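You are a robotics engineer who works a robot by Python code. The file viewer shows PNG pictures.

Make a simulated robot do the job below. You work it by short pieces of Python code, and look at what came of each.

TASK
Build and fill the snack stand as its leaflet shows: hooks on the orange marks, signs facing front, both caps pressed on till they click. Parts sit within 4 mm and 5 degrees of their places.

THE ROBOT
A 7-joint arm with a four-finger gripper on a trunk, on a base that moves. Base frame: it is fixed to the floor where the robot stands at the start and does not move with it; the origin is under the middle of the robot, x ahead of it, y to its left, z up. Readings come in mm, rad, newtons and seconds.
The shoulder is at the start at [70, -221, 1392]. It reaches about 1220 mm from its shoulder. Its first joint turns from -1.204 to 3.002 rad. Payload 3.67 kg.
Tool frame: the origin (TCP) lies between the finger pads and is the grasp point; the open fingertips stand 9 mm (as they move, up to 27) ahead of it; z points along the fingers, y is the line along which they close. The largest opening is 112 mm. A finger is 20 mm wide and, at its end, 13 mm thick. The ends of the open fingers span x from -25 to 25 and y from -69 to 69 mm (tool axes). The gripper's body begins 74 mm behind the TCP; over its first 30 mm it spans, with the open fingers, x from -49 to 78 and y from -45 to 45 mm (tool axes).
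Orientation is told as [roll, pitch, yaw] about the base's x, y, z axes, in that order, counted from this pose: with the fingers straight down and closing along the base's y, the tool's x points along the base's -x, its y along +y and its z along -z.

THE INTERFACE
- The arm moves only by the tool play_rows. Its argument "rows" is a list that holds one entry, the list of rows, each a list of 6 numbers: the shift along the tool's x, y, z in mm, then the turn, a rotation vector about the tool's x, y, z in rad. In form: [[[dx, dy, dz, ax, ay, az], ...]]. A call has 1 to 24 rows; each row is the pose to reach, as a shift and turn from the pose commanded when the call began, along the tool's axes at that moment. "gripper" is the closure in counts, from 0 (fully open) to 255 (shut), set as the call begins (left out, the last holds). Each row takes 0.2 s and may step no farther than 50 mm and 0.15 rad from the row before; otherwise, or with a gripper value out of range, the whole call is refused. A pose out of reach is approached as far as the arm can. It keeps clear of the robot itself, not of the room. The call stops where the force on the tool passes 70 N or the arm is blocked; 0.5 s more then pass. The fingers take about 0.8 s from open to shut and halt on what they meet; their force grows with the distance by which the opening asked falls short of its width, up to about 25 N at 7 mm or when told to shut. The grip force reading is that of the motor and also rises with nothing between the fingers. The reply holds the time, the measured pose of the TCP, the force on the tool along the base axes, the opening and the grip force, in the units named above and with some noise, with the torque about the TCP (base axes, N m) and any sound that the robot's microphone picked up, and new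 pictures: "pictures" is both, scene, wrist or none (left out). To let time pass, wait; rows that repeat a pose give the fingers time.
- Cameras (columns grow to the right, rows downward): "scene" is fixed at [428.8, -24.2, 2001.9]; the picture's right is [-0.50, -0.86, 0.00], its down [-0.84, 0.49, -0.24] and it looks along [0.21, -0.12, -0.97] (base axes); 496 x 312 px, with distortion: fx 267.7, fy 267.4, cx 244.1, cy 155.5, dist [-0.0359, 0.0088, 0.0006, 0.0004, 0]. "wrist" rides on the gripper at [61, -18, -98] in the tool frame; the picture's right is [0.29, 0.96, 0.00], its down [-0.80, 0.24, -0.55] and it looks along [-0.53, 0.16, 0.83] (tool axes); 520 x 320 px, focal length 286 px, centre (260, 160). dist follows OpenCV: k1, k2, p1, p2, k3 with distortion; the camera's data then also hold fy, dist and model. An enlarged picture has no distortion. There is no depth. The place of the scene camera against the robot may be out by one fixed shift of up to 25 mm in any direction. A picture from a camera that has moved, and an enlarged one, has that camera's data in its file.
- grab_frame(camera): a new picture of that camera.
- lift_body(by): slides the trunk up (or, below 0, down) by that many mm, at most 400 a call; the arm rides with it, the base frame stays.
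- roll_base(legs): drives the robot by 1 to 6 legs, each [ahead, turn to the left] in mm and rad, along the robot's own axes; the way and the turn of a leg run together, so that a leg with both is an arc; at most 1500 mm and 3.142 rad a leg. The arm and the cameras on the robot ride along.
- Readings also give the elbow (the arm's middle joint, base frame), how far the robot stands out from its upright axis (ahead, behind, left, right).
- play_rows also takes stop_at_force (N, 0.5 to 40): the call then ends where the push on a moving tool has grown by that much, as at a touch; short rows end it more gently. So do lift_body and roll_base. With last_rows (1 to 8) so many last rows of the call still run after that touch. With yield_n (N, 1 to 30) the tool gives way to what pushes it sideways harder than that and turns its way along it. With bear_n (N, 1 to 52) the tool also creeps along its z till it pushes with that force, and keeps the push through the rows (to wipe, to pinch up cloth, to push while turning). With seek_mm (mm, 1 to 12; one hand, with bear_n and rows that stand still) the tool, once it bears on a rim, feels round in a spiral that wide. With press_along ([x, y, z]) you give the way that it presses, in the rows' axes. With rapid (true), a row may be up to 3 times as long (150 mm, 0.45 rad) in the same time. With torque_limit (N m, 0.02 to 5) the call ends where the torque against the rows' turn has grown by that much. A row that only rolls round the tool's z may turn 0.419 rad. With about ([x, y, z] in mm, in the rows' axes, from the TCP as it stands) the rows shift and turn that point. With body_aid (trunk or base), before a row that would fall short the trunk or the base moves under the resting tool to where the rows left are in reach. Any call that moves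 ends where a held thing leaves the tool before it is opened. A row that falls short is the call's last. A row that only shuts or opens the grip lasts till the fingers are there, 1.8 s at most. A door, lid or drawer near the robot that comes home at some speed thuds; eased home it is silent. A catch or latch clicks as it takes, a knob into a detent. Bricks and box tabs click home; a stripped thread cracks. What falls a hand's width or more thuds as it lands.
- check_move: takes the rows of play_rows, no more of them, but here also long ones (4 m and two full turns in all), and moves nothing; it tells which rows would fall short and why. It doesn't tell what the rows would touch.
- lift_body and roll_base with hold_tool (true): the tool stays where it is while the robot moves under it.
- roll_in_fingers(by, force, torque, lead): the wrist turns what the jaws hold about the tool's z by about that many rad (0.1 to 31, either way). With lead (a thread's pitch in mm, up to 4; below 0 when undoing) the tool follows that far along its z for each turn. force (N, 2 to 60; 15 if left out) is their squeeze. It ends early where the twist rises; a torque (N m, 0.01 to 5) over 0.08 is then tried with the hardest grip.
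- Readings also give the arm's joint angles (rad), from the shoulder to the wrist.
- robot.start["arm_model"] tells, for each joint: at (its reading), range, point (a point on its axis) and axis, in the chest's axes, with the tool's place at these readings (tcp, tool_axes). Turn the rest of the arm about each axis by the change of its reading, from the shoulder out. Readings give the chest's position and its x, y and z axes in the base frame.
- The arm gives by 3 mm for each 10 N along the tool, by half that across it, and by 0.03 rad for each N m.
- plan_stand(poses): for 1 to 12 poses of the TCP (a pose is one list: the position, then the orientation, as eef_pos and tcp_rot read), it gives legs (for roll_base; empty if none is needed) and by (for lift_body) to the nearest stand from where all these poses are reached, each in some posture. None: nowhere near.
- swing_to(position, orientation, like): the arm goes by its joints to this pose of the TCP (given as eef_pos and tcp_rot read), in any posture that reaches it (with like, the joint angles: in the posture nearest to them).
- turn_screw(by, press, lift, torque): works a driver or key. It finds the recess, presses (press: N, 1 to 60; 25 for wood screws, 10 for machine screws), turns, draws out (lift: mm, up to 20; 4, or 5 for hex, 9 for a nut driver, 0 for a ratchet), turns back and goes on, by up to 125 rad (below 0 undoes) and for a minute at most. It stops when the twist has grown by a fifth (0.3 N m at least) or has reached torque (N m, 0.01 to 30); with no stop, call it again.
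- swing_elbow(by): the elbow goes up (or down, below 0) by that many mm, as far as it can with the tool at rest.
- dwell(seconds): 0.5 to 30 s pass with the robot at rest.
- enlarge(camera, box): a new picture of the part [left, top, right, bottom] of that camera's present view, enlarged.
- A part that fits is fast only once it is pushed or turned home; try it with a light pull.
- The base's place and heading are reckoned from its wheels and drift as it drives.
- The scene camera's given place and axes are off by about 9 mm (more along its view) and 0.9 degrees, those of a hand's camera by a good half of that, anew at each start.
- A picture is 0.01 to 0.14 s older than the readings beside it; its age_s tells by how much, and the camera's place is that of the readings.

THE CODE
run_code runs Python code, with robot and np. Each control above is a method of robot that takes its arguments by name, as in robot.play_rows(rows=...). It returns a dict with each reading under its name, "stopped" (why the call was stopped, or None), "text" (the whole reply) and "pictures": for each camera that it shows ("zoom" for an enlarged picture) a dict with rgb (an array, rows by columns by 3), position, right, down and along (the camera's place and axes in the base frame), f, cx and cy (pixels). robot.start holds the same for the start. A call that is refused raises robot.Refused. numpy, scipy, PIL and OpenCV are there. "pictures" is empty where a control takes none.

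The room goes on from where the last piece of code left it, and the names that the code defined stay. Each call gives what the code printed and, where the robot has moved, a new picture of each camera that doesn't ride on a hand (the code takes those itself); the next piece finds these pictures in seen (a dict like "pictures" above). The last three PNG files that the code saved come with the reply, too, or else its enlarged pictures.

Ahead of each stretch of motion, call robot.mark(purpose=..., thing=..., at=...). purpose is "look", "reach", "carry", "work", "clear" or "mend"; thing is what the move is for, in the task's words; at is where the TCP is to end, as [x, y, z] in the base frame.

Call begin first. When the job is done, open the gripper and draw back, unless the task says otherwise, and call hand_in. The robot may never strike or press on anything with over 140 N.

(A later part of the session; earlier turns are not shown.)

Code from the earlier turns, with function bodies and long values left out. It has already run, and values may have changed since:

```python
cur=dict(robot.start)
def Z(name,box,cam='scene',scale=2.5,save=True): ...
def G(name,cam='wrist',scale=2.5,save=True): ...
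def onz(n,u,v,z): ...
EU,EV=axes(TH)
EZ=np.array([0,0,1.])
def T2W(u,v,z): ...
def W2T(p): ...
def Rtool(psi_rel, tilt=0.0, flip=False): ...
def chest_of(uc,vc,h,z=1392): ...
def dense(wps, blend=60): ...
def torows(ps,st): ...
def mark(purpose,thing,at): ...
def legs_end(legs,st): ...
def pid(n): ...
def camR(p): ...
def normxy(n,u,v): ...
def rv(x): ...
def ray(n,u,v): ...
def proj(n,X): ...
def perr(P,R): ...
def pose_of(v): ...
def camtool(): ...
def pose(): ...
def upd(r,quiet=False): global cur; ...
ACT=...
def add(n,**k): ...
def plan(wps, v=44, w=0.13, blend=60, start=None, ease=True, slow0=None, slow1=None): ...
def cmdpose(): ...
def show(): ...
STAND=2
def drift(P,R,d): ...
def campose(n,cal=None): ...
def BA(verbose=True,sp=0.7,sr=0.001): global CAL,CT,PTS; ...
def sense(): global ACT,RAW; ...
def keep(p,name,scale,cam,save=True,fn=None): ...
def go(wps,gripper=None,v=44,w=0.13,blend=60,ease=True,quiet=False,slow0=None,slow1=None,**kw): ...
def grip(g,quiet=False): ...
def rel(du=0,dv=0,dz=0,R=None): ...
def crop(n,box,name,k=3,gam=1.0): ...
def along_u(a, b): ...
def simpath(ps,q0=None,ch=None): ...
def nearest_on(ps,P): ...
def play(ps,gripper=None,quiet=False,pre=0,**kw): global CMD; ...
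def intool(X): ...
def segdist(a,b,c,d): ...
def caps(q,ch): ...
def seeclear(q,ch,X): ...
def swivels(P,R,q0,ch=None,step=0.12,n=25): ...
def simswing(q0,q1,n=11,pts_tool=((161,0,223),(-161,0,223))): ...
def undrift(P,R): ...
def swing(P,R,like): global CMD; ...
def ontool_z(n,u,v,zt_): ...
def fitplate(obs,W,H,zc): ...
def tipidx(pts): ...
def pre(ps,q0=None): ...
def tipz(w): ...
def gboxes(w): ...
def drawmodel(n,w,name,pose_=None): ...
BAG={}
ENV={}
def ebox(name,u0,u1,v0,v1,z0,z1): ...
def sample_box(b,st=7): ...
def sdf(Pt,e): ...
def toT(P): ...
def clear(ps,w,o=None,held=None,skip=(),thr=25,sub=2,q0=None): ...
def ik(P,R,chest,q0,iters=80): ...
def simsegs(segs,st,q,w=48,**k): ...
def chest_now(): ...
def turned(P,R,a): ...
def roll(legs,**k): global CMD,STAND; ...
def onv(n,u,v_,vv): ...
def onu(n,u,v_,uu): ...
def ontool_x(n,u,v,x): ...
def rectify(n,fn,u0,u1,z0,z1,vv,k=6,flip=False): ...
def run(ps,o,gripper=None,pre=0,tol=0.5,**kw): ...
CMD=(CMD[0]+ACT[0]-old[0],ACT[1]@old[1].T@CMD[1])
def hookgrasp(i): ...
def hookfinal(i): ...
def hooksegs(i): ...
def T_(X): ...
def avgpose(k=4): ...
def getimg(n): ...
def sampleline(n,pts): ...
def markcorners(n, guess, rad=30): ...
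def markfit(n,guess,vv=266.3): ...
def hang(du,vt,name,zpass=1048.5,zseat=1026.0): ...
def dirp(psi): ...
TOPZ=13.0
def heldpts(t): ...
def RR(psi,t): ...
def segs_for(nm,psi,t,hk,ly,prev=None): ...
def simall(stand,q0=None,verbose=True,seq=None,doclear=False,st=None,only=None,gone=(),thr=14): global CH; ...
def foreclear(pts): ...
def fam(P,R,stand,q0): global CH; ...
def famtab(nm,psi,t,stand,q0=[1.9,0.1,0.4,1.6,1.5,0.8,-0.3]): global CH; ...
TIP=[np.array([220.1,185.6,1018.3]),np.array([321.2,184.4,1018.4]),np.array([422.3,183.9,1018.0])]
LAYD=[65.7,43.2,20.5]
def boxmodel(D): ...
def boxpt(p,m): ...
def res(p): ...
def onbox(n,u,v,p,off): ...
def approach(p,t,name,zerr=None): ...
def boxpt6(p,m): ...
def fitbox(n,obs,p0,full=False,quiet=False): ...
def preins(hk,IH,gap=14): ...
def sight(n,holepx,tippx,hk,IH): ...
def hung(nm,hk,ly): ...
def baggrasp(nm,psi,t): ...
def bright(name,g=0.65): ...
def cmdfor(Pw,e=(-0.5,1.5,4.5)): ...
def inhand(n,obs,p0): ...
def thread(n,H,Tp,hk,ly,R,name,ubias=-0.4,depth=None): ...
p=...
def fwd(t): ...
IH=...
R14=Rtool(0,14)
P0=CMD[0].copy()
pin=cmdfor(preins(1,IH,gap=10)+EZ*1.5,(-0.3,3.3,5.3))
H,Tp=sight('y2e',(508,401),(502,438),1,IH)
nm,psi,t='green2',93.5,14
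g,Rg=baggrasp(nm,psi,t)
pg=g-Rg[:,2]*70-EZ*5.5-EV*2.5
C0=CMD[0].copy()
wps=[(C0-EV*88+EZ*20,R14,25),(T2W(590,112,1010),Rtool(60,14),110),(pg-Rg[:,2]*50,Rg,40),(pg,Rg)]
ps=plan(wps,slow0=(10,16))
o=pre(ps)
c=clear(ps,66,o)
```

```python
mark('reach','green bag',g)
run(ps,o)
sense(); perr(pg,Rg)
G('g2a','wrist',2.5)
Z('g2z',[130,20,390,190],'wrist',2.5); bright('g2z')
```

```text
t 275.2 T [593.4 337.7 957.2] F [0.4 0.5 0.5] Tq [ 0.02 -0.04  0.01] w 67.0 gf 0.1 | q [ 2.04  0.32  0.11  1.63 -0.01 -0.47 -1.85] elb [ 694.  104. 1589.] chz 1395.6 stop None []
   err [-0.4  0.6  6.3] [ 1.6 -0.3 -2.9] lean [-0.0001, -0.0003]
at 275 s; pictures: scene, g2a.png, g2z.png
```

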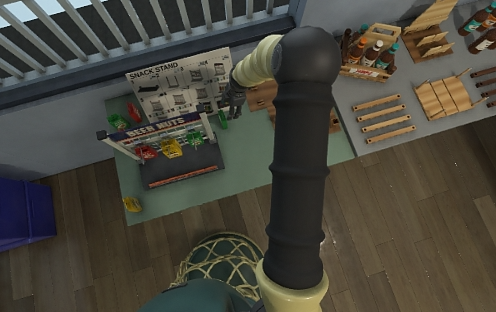

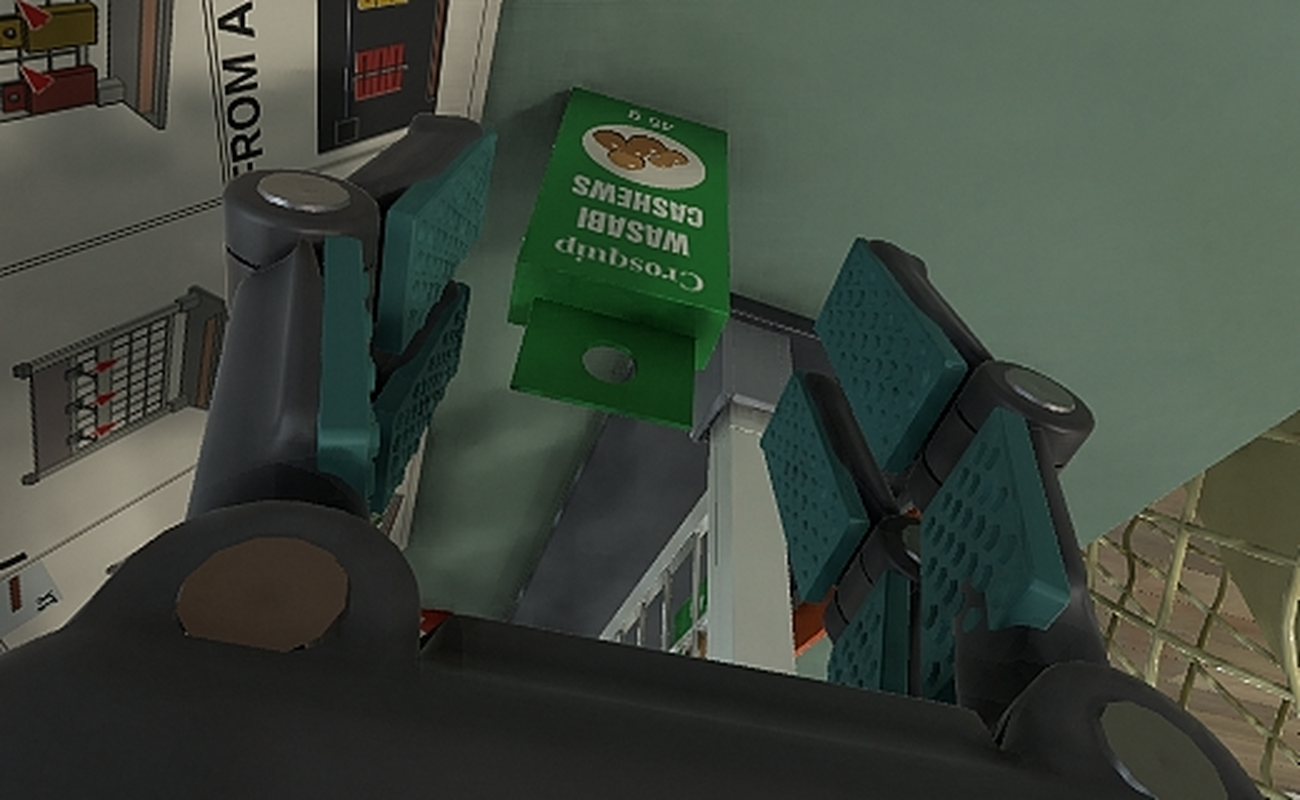

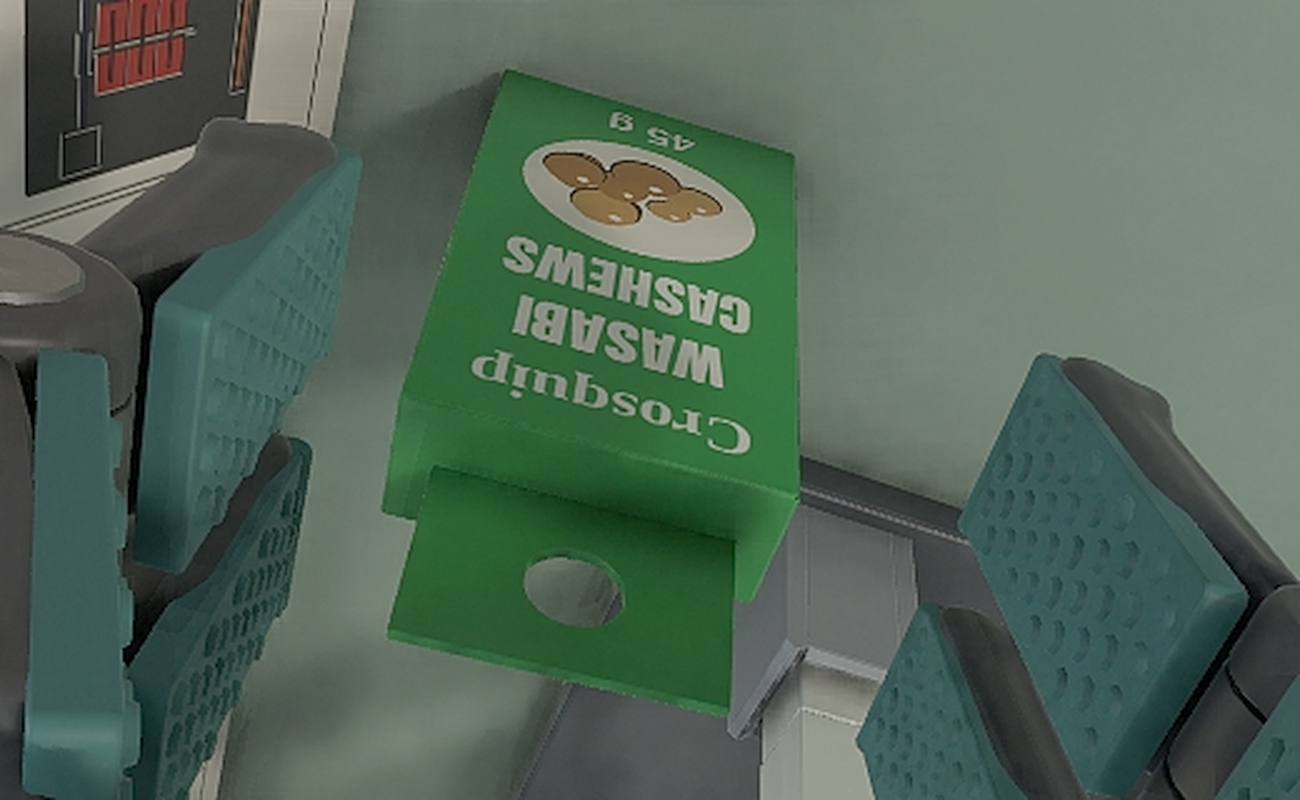

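```python
p=fitbox('g2z',dict(bR=(505,69),bL=(795,154),tR=(402,393),tL=(800,497),kR=(382,511),kL=(750,603),sR=(433,466),sL=(735,542),uR=(388,632),uL=(728,709),hole=(574,588)),[556,337,901.5,93])
g,Rg=approach(p,14,'green bag',zerr=6.0)
G('g2b','wrist',2.5)
```

```text
g2z box [554.6 336.9 901.   94. ] rms 2.0 | top rel TCP: right 1.8 ahead 38.8 up -56.1
t 276.7 T [576.1 338.7 887.5] F [-0.7  0.3  0.8] Tq [-0.03 -0.05  0.04] w 67.0 gf 0.0 | q [ 1.91  0.31  0.15  1.56 -0.02 -0.42 -1.85] elb [ 684.  126. 1528.] chz 1395.5 stop None []
   err [-0.   1.   5.5] [ 1.6  2.6 -2.9] lean [0.0001, -0.0006]
arrival: right 0.4 ahead -0.4 up -0.5
at 277 s; pictures: scene, g2b.png
```

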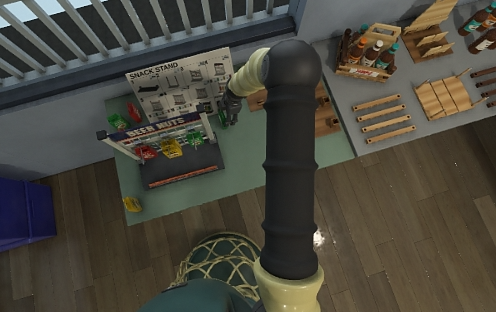

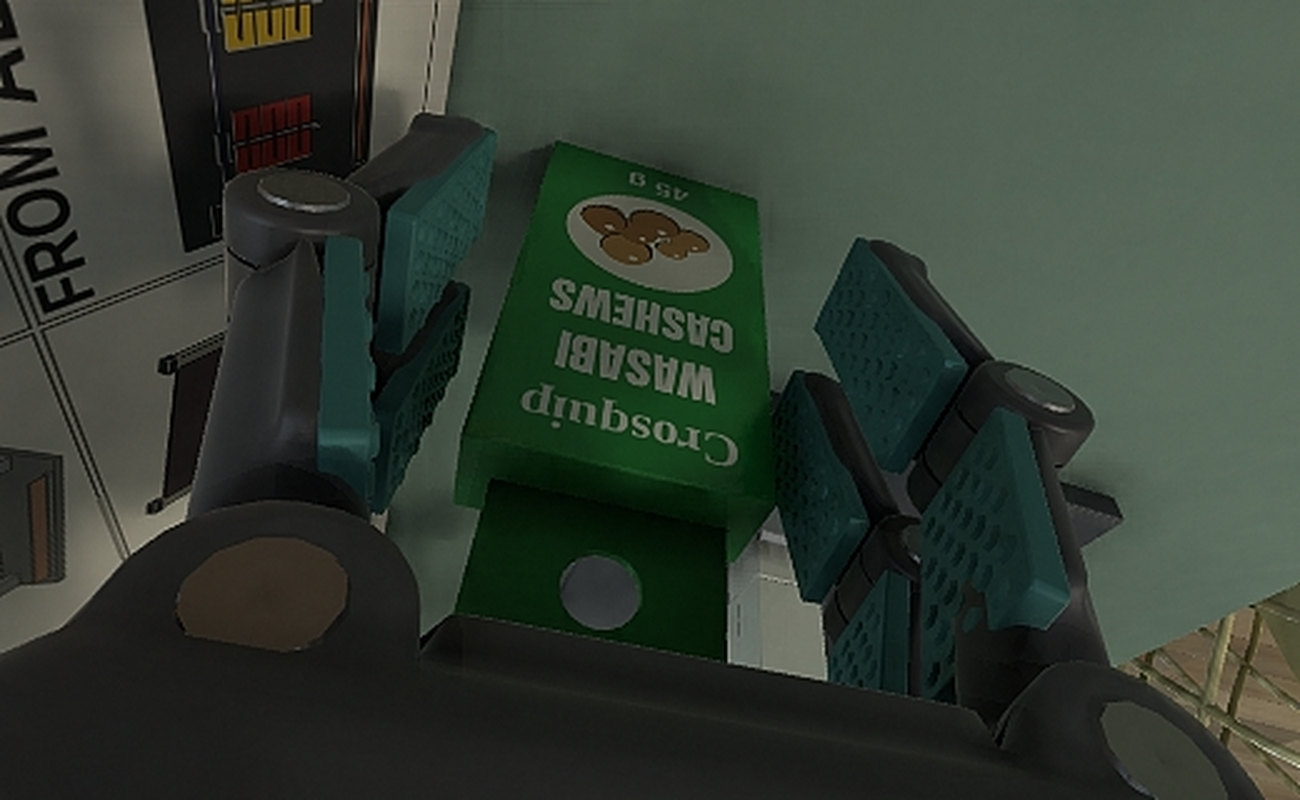

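```python
IH=inhand('g2b',dict(bR=(556,140),bL=(757,198),tR=(462,433),tL=(776,503),kR=(453,502),kL=(735,563),sR=(491,479),sL=(727,530),hole=(601,590)),p)
grip(139); sense()
G('g2c','wrist',2.5,save=False)
ENV.pop('green2'); ENV.pop('green2.')
P0=CMD[0].copy()
pin=cmdfor(preins(2,IH,gap=10)+EZ*1.5,(0.3,3.0,6.0))
wps=[(P0+EZ*45+EU*5,Rg,30),(T2W(585,120,975),Rtool(40,14),90),(pin-EV*28+EU*8,R14,24),(pin,R14)]
ps=plan(wps,slow0=(10,15)); o=pre(ps); c=clear(ps,55,o,held=heldpts(14))
assert min(v[0] for k,v in c.items() if k[0] not in('table','panel'))>=9
mark('carry','green bag',T2W(TIP[2][0],TIP[2][1]+LAYD[1]-21,985))
run(ps,o)
sense(); print(T_(ACT[0]),T_(preins(2,IH,10)))
G('g2d','wrist',2.5)
Z('g2e',[170,170,310,270],'wrist',2)
```

```text
g2b box [554.2 336.7 900.9  94.1] rms 1.8 | top rel TCP: right -0.5 ahead 21.9 up 13.4
t 277.5 T [575.8 339.8 887.8] F [-1.  -0.1  0.3] Tq [-0.08  0.04 -0.01] w 55.5 gf 11.8 | q [ 1.92  0.31  0.15  1.56 -0.03 -0.42 -1.85] elb [ 687.  128. 1528.] chz 1395.6 stop None ['mean force: [-0.36, 0.29, 0.41]']
   err [-0.3  2.1  5.7] [ 5.1  1.9 -1.8] lean [0.0, -0.0003]
rows 18 qend [ 2.12  0.2   0.39  2.24  0.94  0.54 -0.93] margin [0.77 0.6  2.18 0.19 1.92 1.42 1.15] ikerr 0.0001 elb [ 622.  101. 1635.] tip [660 998]
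clear {('table', 'held'): (7, 0), ('leaf', 'held'): (23, 0), ('hook2', 'held'): (13, 17), ('hook2', 'hand'): (22, 17)}
t 281.5 T [420.9 154.7 989.3] F [ 0.1  0.5 -0.5] Tq [0.01 0.01 0.04] w 55.0 gf 12.0 | q [ 2.14  0.19  0.39  2.24  0.96  0.52 -0.94] elb [ 621.   99. 1641.] chz 1395.3 stop None []
   err [-0.8  5.8  7.1] [ 4.8  4.7 -0.3] lean [-0.0002, -0.0008]
[420.9 154.7 989.3] [422.  152.  986.7]
at 281 s; pictures: scene, g2d.png, g2e.png
```

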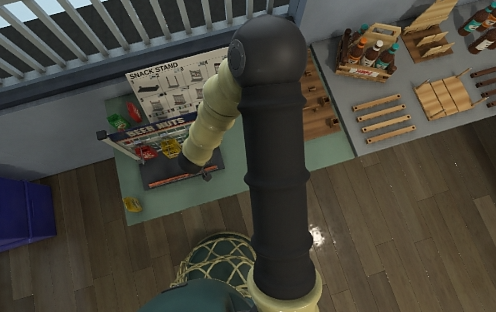

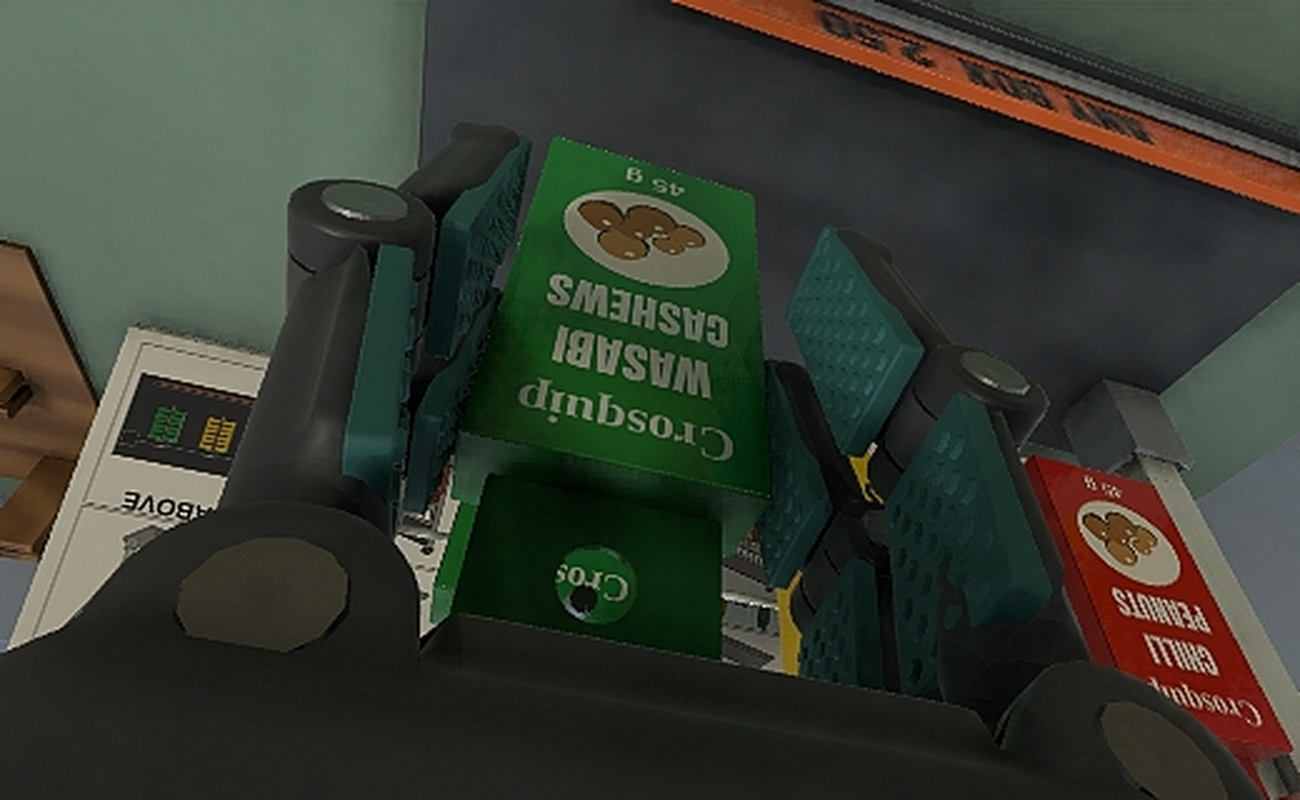

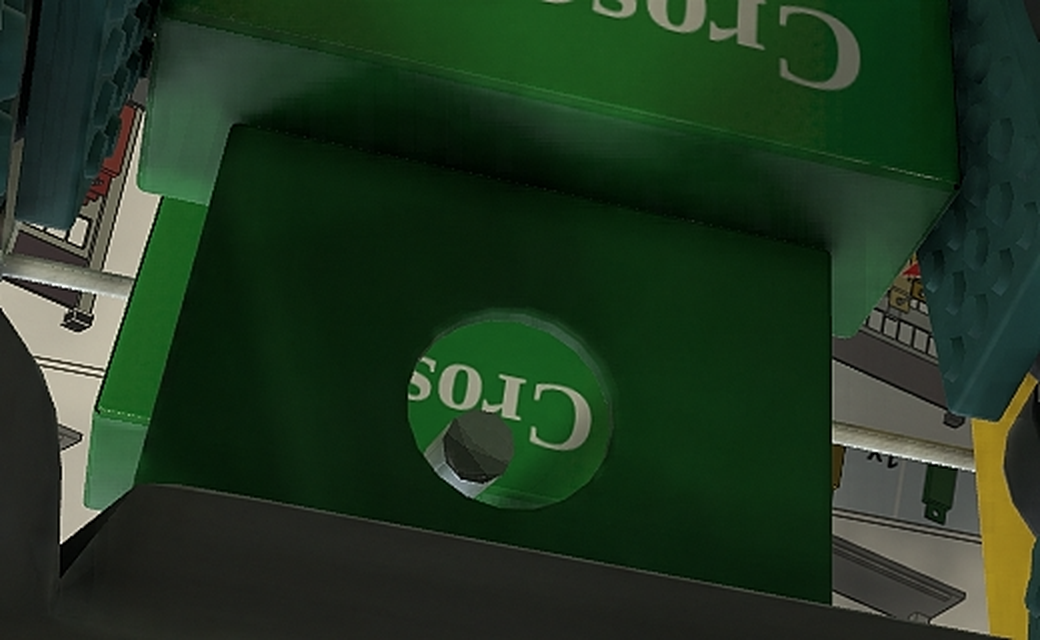

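```python
IH2=inhand('g2d',dict(bR=(554,136),bL=(754,194),tR=(461,429),tL=(772,496),kR=(452,497),kL=(733,557),sR=(488,475),sL=(722,522),hole=(595,583)),[421,176,1002,0])
IH['ahead']=IH2['ahead']
H,Tp=sight('g2e',(508,415),(479,447),2,IH)
r=thread('g2e',H,Tp,2,1,R14,'green bag',depth=42.9)
G('g2f','wrist',2.5)
```

```text
g2d box [ 421.   176.9 1001.5    0.4] rms 2.1 | top rel TCP: right 0.3 ahead 22.2 up 12.1
tcp [420.9 154.7 989.3] hole [ 421.3  176.9 1018.9] tip [ 421.9  183.9 1017.9] nominal [ 422.3  183.9 1018. ] tip-hole [ 0.6  7.  -1. ]
t 284.2 T [422.6 204.  982.8] F [-1.  -1.7  0.9] Tq [ 0.01 -0.04 -0.02] w 55.7 gf 12.0 | q [ 2.14  0.14  0.34  2.13  1.04  0.42 -1.03] elb [ 596.  101. 1643.] chz 1394.0 stop None []
   err [0.6 5.2 7.4] [7.5 2.2 1. ] lean [-0.0001, -0.0002]
rows 11 hole now [ 423.   226.2 1012.4] aim [ 421.9  226.8 1012.1]
at 284 s; pictures: scene, g2f.png
```

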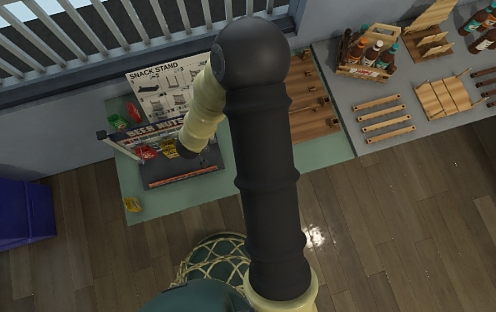

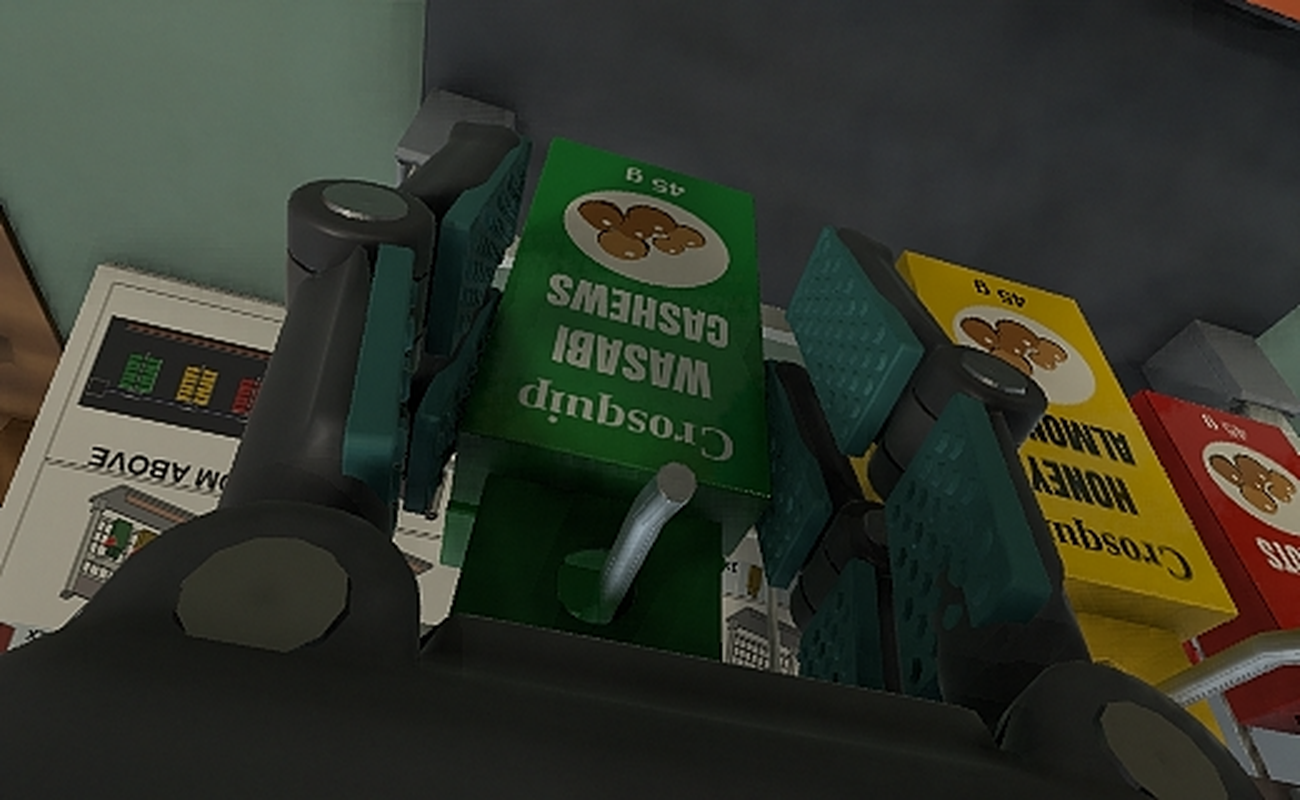

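```python
mark('clear','green bag',T2W(421,110,1025))
grip(104); sense()
G('g2g','wrist',2.5)
hung('green2',2,1)
G('s_b','scene',2)
for z in (0,500,700,900):
    print(z,[tuple(T_(onz('s_b',u,v,z))[:2]) for u,v in ((103,372),(112,470),(60,355),(0,497))])
print([k for k in cur.keys()])
print(cur['text'][-900:])
```

```text
t 284.7 T [422.8 204.3 982.6] F [-0.4 -0.2 -0.1] Tq [-0.01 -0.    0.01] w 65.5 gf 0.1 | q [ 2.14  0.14  0.34  2.13  1.04  0.42 -1.03] elb [ 596.  101. 1643.] chz 1394.0 stop None ['mean force: [-0.31, 0.06, 0.33]']
   err [0.8 5.4 7.2] [7.2 2.7 0.7] lean [0.0001, -0.0003]
0 [(np.float64(-799.1), np.float64(531.6)), (np.float64(-811.5), np.float64(164.3)), (np.float64(-953.3), np.float64(644.4)), (np.float64(-1221.9), np.float64(183.8))]
500 [(np.float64(-468.0), np.float64(368.8)), (np.float64(-477.2), np.float64(93.9)), (np.float64(-583.4), np.float64(453.2)), (np.float64(-784.5), np.float64(108.5))]
700 [(np.float64(-335.5), np.float64(303.7)), (np.float64(-343.5), np.float64(65.7)), (np.float64(-435.4), np.float64(376.8)), (np.float64(-609.5), np.float64(78.3))]
900 [(np.float64(-203.0), np.float64(238.6)), (np.float64(-209.8), np.float64(37.5)), (np.float64(-287.4), np.float64(300.3)), (np.float64(-434.5), np.float64(48.2))]
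['stopped', 'text', 'clock', 'eef_pos', 'tcp_rot', 'wrist_force', 'mean force', 'wrist_torque', 'gripper_width', 'grasp_force', 'joint angles', 'elbow', "joints allow a turn about the tool's z of", 'trunk travel left (down, up)', 'robot x, y, heading', 'stands out', 'chest position', 'chest axes', 'pictures']
clock: 284.7
eef_pos: [746.3, -23.0, 979.4]
tcp_rot: [0.003, -0.25, -0.249]
wrist_force: [-0.1, 0.4, -0.1]
mean force: [-0.31, 0.06, 0.33]
wrist_torque: [0.0, 0.01, 0.01]
gripper_width: 65.5
grasp_force: 0.1
joint angles: [2.138, 0.141, 0.339, 2.129, 1.044, 0.421, -1.03]
elbow: [605.2, -166.5, 1643.4]
joints allow a turn about the tool's z of: [4.712, -3.665]
trunk travel left (down, up): [-843.0, -3.0]
robot x, y, heading: [166.4, 239.0, -0.253]
stands out: [656.0, 280.0, 300.0, 359.0]
chest position: [169.0, 238.1, 1394.0]
chest axes: [[0.9688, -0.2479, -0.0002], [0.2479, 0.9688, 0.0003], [0.0001, -0.0003, 1.0]]
at 285 s; pictures: scene, g2g.png, s_b.png
```

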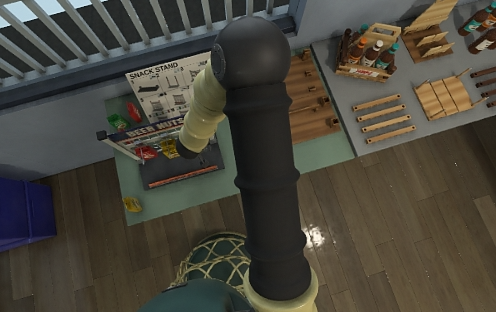

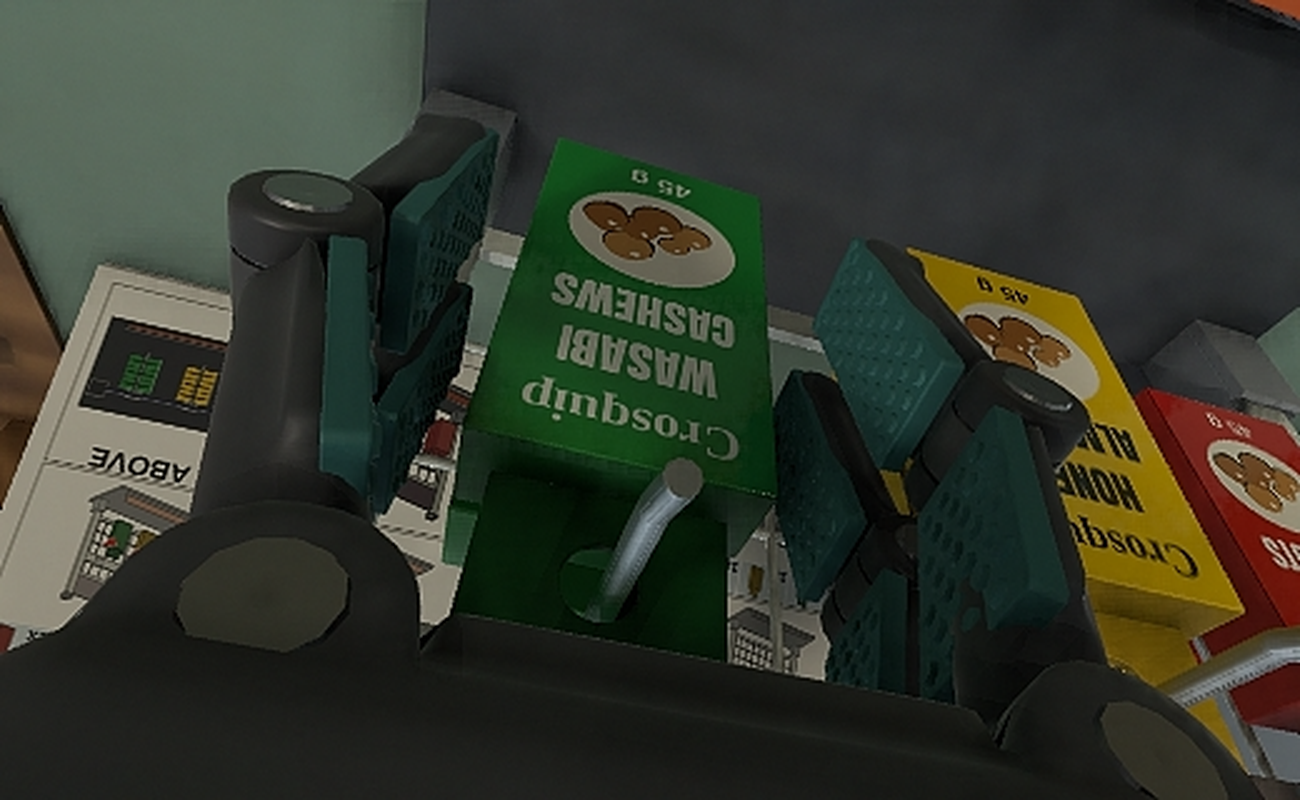

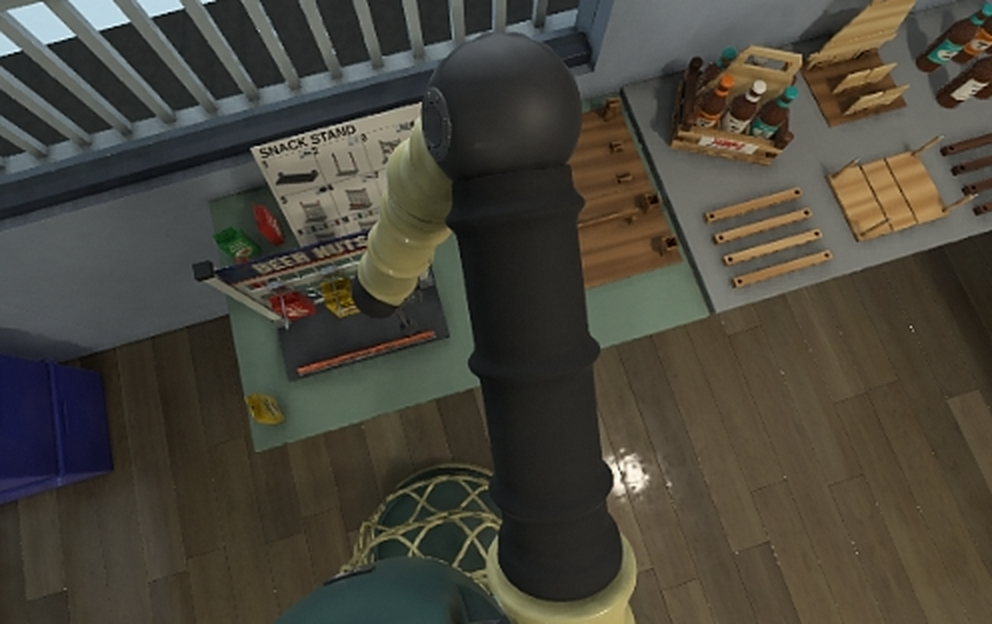

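```python
print([tuple(np.round(T_(onz('s_b',u,v,0))[:2])) for u,v in ((0,624),(140,624),(280,624),(0,520))], T_(np.zeros(3)))
for k in ('yel2','green2','yel3','green3','red3'): ENV.pop(k,None); ENV.pop(k+'.',None)
def baggrasp(nm,psi,t):
    c=BAG[nm][0]
    return T2W(c[0],c[1],901.5-TOPZ)-dirp(psi)*fwd(t), Rtool(psi,t)
ZTH=988
def segs_for(nm,psi,t,hk,ly,prev=None):
    g,Rg=baggrasp(nm,psi,t); R0=Rtool(0,t)
    pg=g-Rg[:,2]*70
    pin=T2W(TIP[hk][0],TIP[hk][1]-10-fwd(t),ZTH)
    fin=T2W(TIP[hk][0],TIP[hk][1]+LAYD[ly]-fwd(t),ZTH-5)
    up=T2W(TIP[hk][0],130,1003)
    mid=lambda u,v,z,p,b=70: (T2W(u,v,z),Rtool(p,t),b)
    if nm=='red2':
        to=[mid(10,290,1030,-60,60),(pg-Rg[:,2]*35,Rg,30),(pg,Rg)]
        back=[(g+EZ*40-dirp(psi)*8,Rg,25),mid(35,330,965,psi,55),mid(35,160,1035,-45,70),mid(170,125,1010,-5,40)]
    elif nm=='green1':
        to=[mid(35,135,1010,0,90),mid(35,380,1005,psi,70),(pg-Rg[:,2]*30,Rg,25),(pg,Rg)]
        back=[(g+EZ*45-dirp(psi)*5,Rg,25),mid(40,370,965,5,55),mid(40,140,1035,0,80),mid(200,135,1015,0,60)]
    elif nm=='red1':
        to=[mid(35,130,1010,-40,90),mid(30,400,1010,psi,90),(pg-Rg[:,2]*30,Rg,25),(pg,Rg)]
        back=[(g+EZ*40-dirp(psi)*8,Rg,25),mid(40,400,955,psi,90),mid(35,160,1030,-45,70),mid(170,125,1010,-5,40)]
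    else:
        to=[(pg-Rg[:,2]*60,Rg,50),(pg,Rg)]
        back=[(g+EZ*85,Rg,55)]
    back+=[(pin-EV*25,R0,22),(pin,R0)]
    return dict(to=to,grasp=[(g,Rg)],back=back,ins=[(fin+EZ*3,R0),(fin,R0)],out=[(up,R0,20)])
SEQB=[('red2',-75.3,25,0,1),('green1',12.5,2,2,2),('yel1',-76.8,14,1,2),('red1',-88,22,0,2)]
qn=np.array(cur['joint angles'])
Pt=T2W(421,110,1030); qt=simpath(plan([(Pt,R14)]))[-1][0]; print(np.round(qt,2))
def carried(P,R,stand):
    c0,R0=chest_now(); c1,R1=chest_of(*stand); M=R1@R0.T
    return (c1+M@(P-c0),M@R)
for st_ in [(-130,-370,0,1395),(-130,-400,0,1395),(-100,-400,8,1395),(-180,-370,-5,1395),(-150,-420,10,1395)]:
    s0=carried(Pt,R14,st_); print('---',st_,T_(s0[0])); simall(st_,q0=qt,seq=SEQB,st=s0)
```

```text
[(np.float64(-1258.0), np.float64(-238.0)), (np.float64(-787.0), np.float64(-370.0)), (np.float64(-324.0), np.float64(-501.0)), (np.float64(-1228.0), np.float64(104.0))] [ 583.5 -526.5    0. ]
[ 2.23  0.21  0.41  2.36  0.97  0.56 -0.91]
--- (-130, -370, 0, 1395) [ -21.5  161.4 1031.1]
red2 mg [0.71 0.53 2.11 0.01 1.2  1.13 2.12] ik 0.000 tip [756 982] el [ 179.  199. 1517.] fore 31 
green1 mg [0.63 0.22 2.14 0.06 2.29 1.41 2.15] ik 0.000 tip [ 879 1044] el [  46.  202. 1527.] fore 23 
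yel1 mg [0.6  0.57 2.12 0.04 1.68 1.28 2.15] ik 0.000 tip [876 793] el [ 187.  193. 1535.] fore 40 
red1 mg [0.59 0.04 2.25 0.03 0.68 1.2  2.16] ik 0.000 tip [ 817 1081] el [ 142.  210. 1486.] fore 60 
--- (-130, -400, 0, 1395) [ -21.5  131.4 1031.1]
red2 mg [0.71 0.51 2.13 0.07 1.14 1.13 2.12] ik 0.000 tip [ 753 1004] el [ 170.  172. 1510.] fore 32 
green1 mg [0.64 0.19 2.16 0.12 2.25 1.47 2.12] ik 0.000 tip [ 864 1066] el [  37.  175. 1510.] fore 23 
yel1 mg [0.63 0.51 2.14 0.1  1.61 1.36 2.12] ik 0.000 tip [862 812] el [ 162.  162. 1552.] fore 40 
red1 mg [0.61 0.09 2.29 0.09 0.62 1.17 2.08] ik 0.000 tip [ 808 1104] el [ 135.  184. 1468.] fore 50 
--- (-100, -400, 8, 1395) [ -66.5  141.3 1031.1]
red2 mg [0.68 0.6  2.16 0.01 1.17 1.14 2.12] ik 0.012 tip [798 977] el [ 175.  202. 1519.] fore 33 
green1 mg [0.58 0.31 2.05 0.05 2.29 1.39 2.19] ik 0.000 tip [ 937 1041] el [  52.  201. 1527.] fore 23 
yel1 mg [0.55 0.63 2.03 0.04 1.66 1.3  2.18] ik 0.000 tip [933 791] el [ 173.  197. 1539.] fore 40 
red1 mg [0.55 0.13 2.16 0.03 0.64 1.2  2.16] ik 0.000 tip [ 865 1073] el [ 141.  212. 1487.] fore 61 
--- (-180, -370, -5, 1395) [ -25.6  149.9 1031.1]
red2 mg [0.69 0.52 2.12 0.06 1.21 1.15 2.12] ik 0.000 tip [772 993] el [ 164.  174. 1513.] fore 34 
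green1 mg [0.64 0.2  2.18 0.13 2.31 1.49 2.1 ] ik 0.000 tip [ 864 1059] el [  31.  187. 1516.] fore 23 
yel1 mg [0.64 0.55 2.16 0.07 1.71 1.32 2.1 ] ik 0.000 tip [863 801] el [ 182.  161. 1545.] fore 40 
red1 mg [0.61 0.03 2.29 0.08 0.65 1.21 2.06] ik 0.000 tip [ 819 1096] el [ 119.  190. 1475.] fore 56 
--- (-150, -420, 10, 1395) [-135.4  122.2 1031.1]
red2 mg [0.57 0.62 2.16 0.05 1.19 1.17 2.11] ik 0.000 tip [888 965] el [ 153.  183. 1521.] fore 38 
green1 mg [0.56 0.41 1.97 0.11 2.34 1.48 2.14] ik 0.000 tip [1008 1038] el [  37.  193. 1520.] fore 23 
yel1 mg [0.51 0.75 1.95 0.06 1.72 1.32 2.14] ik 0.000 tip [1004  771] el [ 175.  172. 1545.] fore 40 
red1 mg [0.48 0.08 2.05 0.07 0.63 1.22 2.07] ik 0.000 tip [ 945 1064] el [ 115.  198. 1481.] fore 60
at 285 s; pictures: none, as the robot has not moved
```

```python
def foreclear(pts):
    e=W2T(pts[3]); w=W2T(pts[5]); best=999
    for s in np.linspace(0,1,16):
        p=e+(w-e)*s; r=72+(56-72)*s
        for (u0,u1,v0,v1,z1) in ((140,172,254,287,1180),(470,502,252,285,1180),(165,477,267,274,1160)):
            d=np.linalg.norm([max(0,u0-p[0],p[0]-u1),max(0,v0-p[1],p[1]-v1),max(0,p[2]-z1)])-r
            best=min(best,d)
    return best
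for st_ in [(-160,-400,0,1395),(-220,-400,0,1395),(-220,-390,-5,1395)]:
  for tr in (20,28):
    SEQB=[('red2',-75.3,tr,0,1),('green1',12.5,2,2,2),('yel1',-76.8,14,1,2),('red1',-88,18,0,2)]
    s0=carried(Pt,R14,st_); print('---',st_,tr,T_(s0[0])); simall(st_,q0=qt,seq=SEQB,st=s0)
```

```text
--- (-160, -400, 0, 1395) 20 [ -51.5  131.4 1031.1]
red2 mg [0.66 0.57 2.16 0.11 1.1  1.23 2.11] ik 0.000 tip [ 788 1000] el [ 174.  164. 1517.] fore 18 
green1 mg [0.64 0.2  2.12 0.16 2.16 1.45 1.99] ik 0.000 tip [ 889 1068] el [  14.  177. 1506.] fore 33 
yel1 mg [0.61 0.65 2.1  0.09 1.64 1.3  1.99] ik 0.000 tip [887 803] el [ 198.  151. 1541.] fore 48 
red1 mg [0.58 0.21 2.25 0.12 0.62 1.2  2.  ] ik 0.000 tip [ 851 1099] el [ 148.  178. 1468.] fore 41 
--- (-160, -400, 0, 1395) 28 [ -51.5  131.4 1031.1]
red2 mg [0.69 0.54 2.15 0.06 1.2  1.1  2.12] ik 0.000 tip [ 795 1001] el [ 152.  170. 1508.] fore 39 
green1 mg [0.64 0.26 2.14 0.12 2.37 1.44 2.19] ik 0.000 tip [ 902 1068] el [  42.  177. 1512.] fore 33 
yel1 mg [0.62 0.51 2.12 0.09 1.69 1.4  2.18] ik 0.000 tip [900 808] el [ 145.  158. 1558.] fore 48 
red1 mg [0.59 0.16 2.24 0.12 0.62 1.2  2.  ] ik 0.000 tip [ 842 1099] el [ 148.  178. 1469.] fore 41 
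--- (-220, -400, 0, 1395) 20 [-111.5  131.4 1031.1]
red2 mg [0.59 0.62 2.17 0.13 1.13 1.26 2.11] ik 0.000 tip [861 991] el [ 150.  153. 1520.] fore 24 
green1 mg [0.58 0.3  2.07 0.2  2.23 1.44 1.96] ik 0.000 tip [ 952 1070] el [  -1.  180. 1504.] fore 33 
yel1 mg [0.57 0.76 2.05 0.09 1.72 1.31 1.96] ik 0.000 tip [950 783] el [ 200.  128. 1544.] fore 48 
red1 mg [0.54 0.15 2.18 0.15 0.52 1.26 1.88] ik 0.000 tip [ 919 1097] el [ 102.  175. 1471.] fore 47 
--- (-220, -400, 0, 1395) 28 [-111.5  131.4 1031.1]
red2 mg [0.61 0.62 2.16 0.09 1.25 1.14 2.12] ik 0.000 tip [877 993] el [ 132.  161. 1511.] fore 45 
green1 mg [0.59 0.36 2.09 0.17 2.44 1.47 2.15] ik 0.000 tip [ 968 1068] el [  29.  178. 1510.] fore 33 
yel1 mg [0.58 0.61 2.07 0.09 1.79 1.4  2.15] ik 0.000 tip [966 794] el [ 151.  141. 1559.] fore 48 
red1 mg [0.55 0.03 2.12 0.15 1.65 1.38 1.6 ] ik 0.000 tip [ 915 1104] el [ -65.  184. 1446.] fore 84 
--- (-220, -390, -5, 1395) 20 [ -65.6  129.9 1031.1]
red2 mg [0.65 0.57 2.16 0.15 1.11 1.25 2.1 ] ik 0.000 tip [ 805 1008] el [ 154.  145. 1515.] fore 23 
green1 mg [0.63 0.2  2.14 0.22 2.2  1.42 1.95] ik 0.000 tip [ 885 1079] el [  -2.  171. 1498.] fore 33 
yel1 mg [0.62 0.66 2.12 0.11 1.69 1.33 1.95] ik 0.000 tip [884 827] el [ 194.  122. 1547.] fore 48 
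red1 mg [0.6  0.18 2.27 0.16 0.62 1.2  1.92] ik 0.000 tip [ 862 1111] el [ 125.  164. 1459.] fore 37 
--- (-220, -390, -5, 1395) 28 [ -65.6  129.9 1031.1]
red2 mg [0.67 0.55 2.16 0.1  1.24 1.13 2.12] ik 0.000 tip [ 825 1006] el [ 136.  153. 1506.] fore 43 
green1 mg [0.64 0.27 2.17 0.18 2.41 1.45 2.14] ik 0.000 tip [ 903 1079] el [  27.  170. 1504.] fore 33 
yel1 mg [0.63 0.52 2.15 0.11 1.76 1.42 2.14] ik 0.000 tip [902 814] el [ 145.  134. 1562.] fore 48 
red1 mg [0.6  0.04 2.12 0.16 1.85 1.38 1.39] ik 0.016 tip [ 858 1111] el [ -25.  177. 1455.] fore 74
at 285 s; pictures: none, as the robot has not moved
```

```python
C0=CMD[0].copy()
Pt=T2W(421,106,1024)
mark('clear','green bag',Pt)
go([(C0-EV*45+EZ*8,R14,25),(Pt,R14)],slow0=(10,16),v=36)
sense()
G('st5b','wrist',2.5)
c0,R0=chest_now(); cT=W2T(c0); h0=np.degrees(np.arctan2(R0[1,0],R0[0,0]))+14.2
print(cT,h0)
du,dv=-200-cT[0],-400-cT[1]
ang=np.degrees(np.arctan2(-du,dv)); L=np.hypot(du,dv)
legs=[[0,float(np.radians(ang-h0))],[float(L),0],[0,float(np.radians(-ang))]]
print(legs, legs_end(legs,(cT[0],cT[1],h0)))
```

```text
t 286.6 T [ 421.1  110.4 1028.4] F [-0.5 -0.5  0.3] Tq [-0.02  0.   -0.01] w 65.5 gf 0.0 | q [ 2.22  0.22  0.41  2.36  0.95  0.57 -0.9 ] elb [ 630.   72. 1675.] chz 1394.0 stop None []
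   err [0.1 4.4 4.4] [8.3 3.  0.8] lean [0.0002, -0.0003]
[ 311.02 -421.17 1394.  ] -0.15307557425933993
[[0, 1.5320582939703937], [511.4584801096069, 0], [0, -1.529386621195187]] [-200. -400.    0.]
at 287 s; pictures: scene, st5b.png
```

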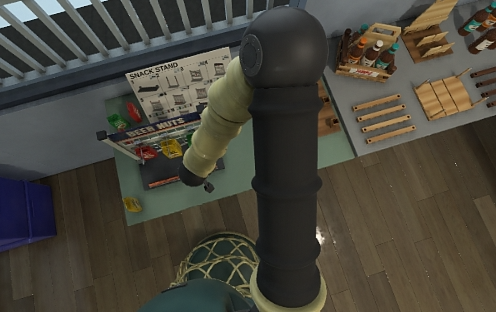

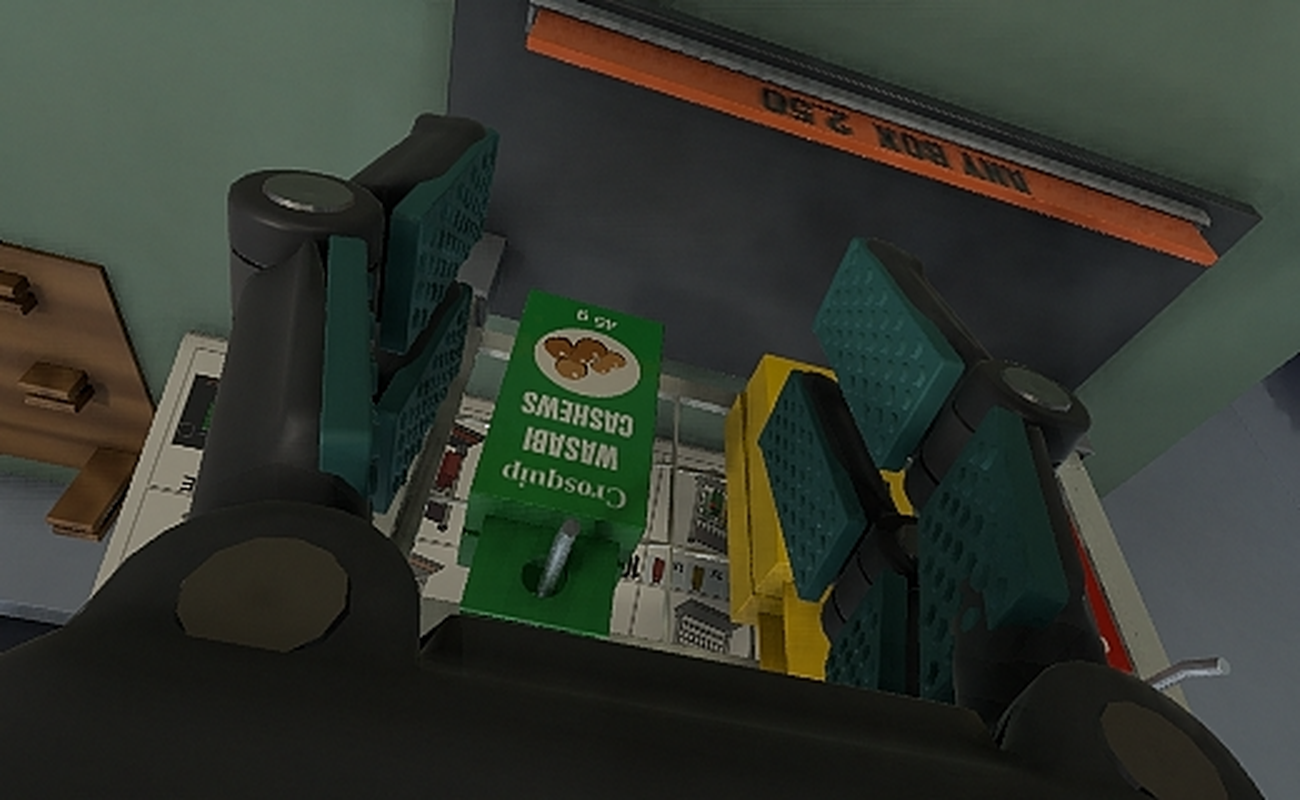

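```python
Z('sL',[440,60,520,120],'wrist',2); bright('sL')
Z('sR',[190,0,270,50],'wrist',2); bright('sR')
```

```text
at 287 s; pictures: sL.png, sR.png
```

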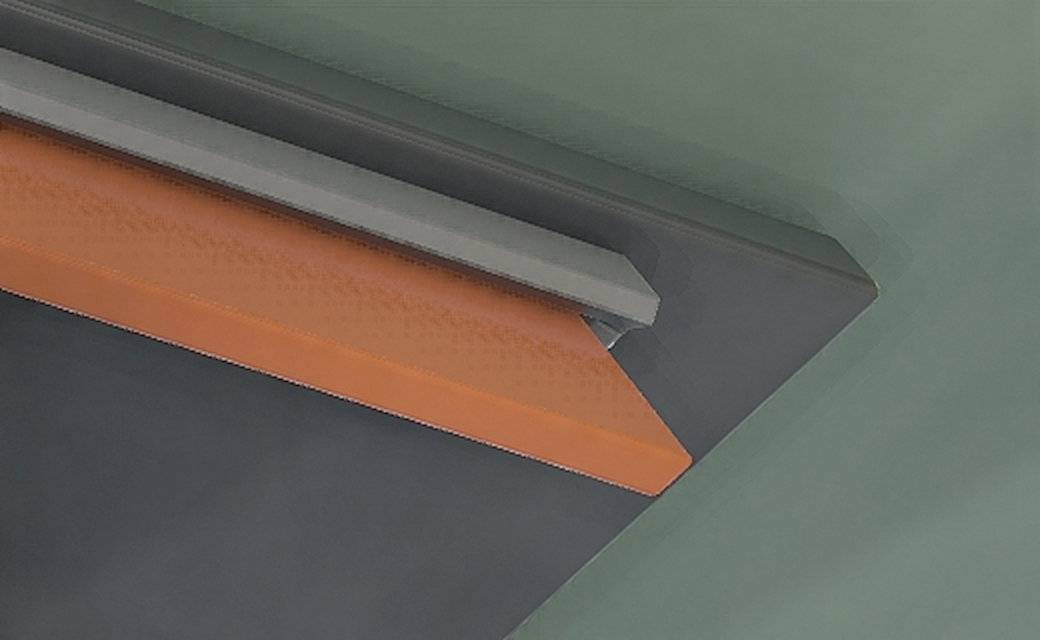

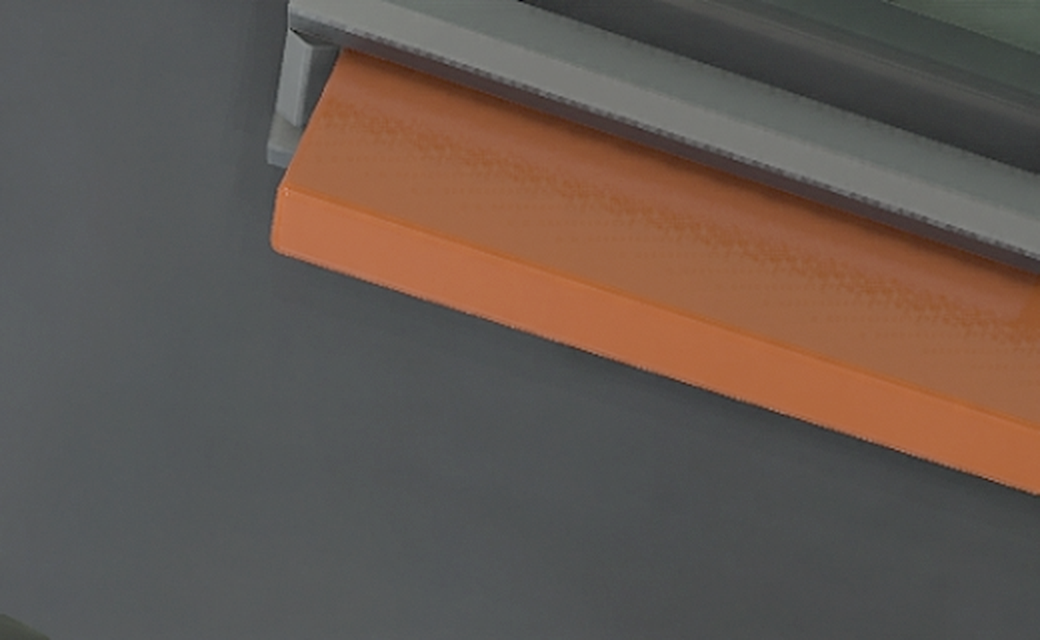

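```python
for n,top,low in (('sL',(692,459),(582,317)),('sR',(280,186),(341,50))):
    A=W2T(onz(n,*top,848)); B=W2T(onu(n,*low,A[0])); print(n,np.round(A,1),np.round(B,1),'lean deg',np.degrees(np.arctan2(A[1]-B[1],A[2]-B[2])))
A=W2T(onz('sL',624,256,812.8)); B=W2T(onu('sL',660,299,A[0])); print('slot wall',np.round(A,1),np.round(B,1))
print('base corner',T_(onz('sL',880,290,812.8)))
print('slot right',T_(onz('sR',290,3,B[2])),T_(onz('sR',268,160,B[2])))
```

```text
sL [171.3 139.9 848. ] [171.3 139.7 823.2] lean deg 0.3542250624892083
sR [470.  138.9 848. ] [470.  138.4 823.1] lean deg 1.0028843381288033
slot wall [163.6 136.4 812.8] [163.6 136.4 821. ]
base corner [135.5 131.5 812.8]
slot right [474.4 137.1 821. ] [474.4 148.7 821. ]
at 287 s; pictures: none, as the robot has not moved
```

```python
mark('reach','red bag',baggrasp('red2',-75.3,28)[0])
roll(legs)
sense(); c0,R0=chest_now(); print(T_(ACT[0]),T_(CMD[0]),STAND,T_(c0),np.degrees(np.arctan2(R0[1,0],R0[0,0]))+14.2)
G('st6a','wrist',2.5)
G('s6','scene',2)
```

```text
t 297.3 T [ -86.9  129.9 1030.3] F [-0.4 -0.   0.4] Tq [0.01 0.03 0.02] w 65.5 gf 0.1 | q [ 2.22  0.22  0.41  2.36  0.96  0.57 -0.9 ] elb [ 127.   95. 1676.] chz 1393.8 stop None []
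[309.4, 720.3, -0.243] [0.0004, -0.0003, 1.0]
[ -86.9  129.9 1030.3] [ -87.   125.5 1025.9] 6 [-193.3 -402.7 1393.8] -0.0474763144443493
at 297 s; pictures: scene, st6a.png, s6.png
```

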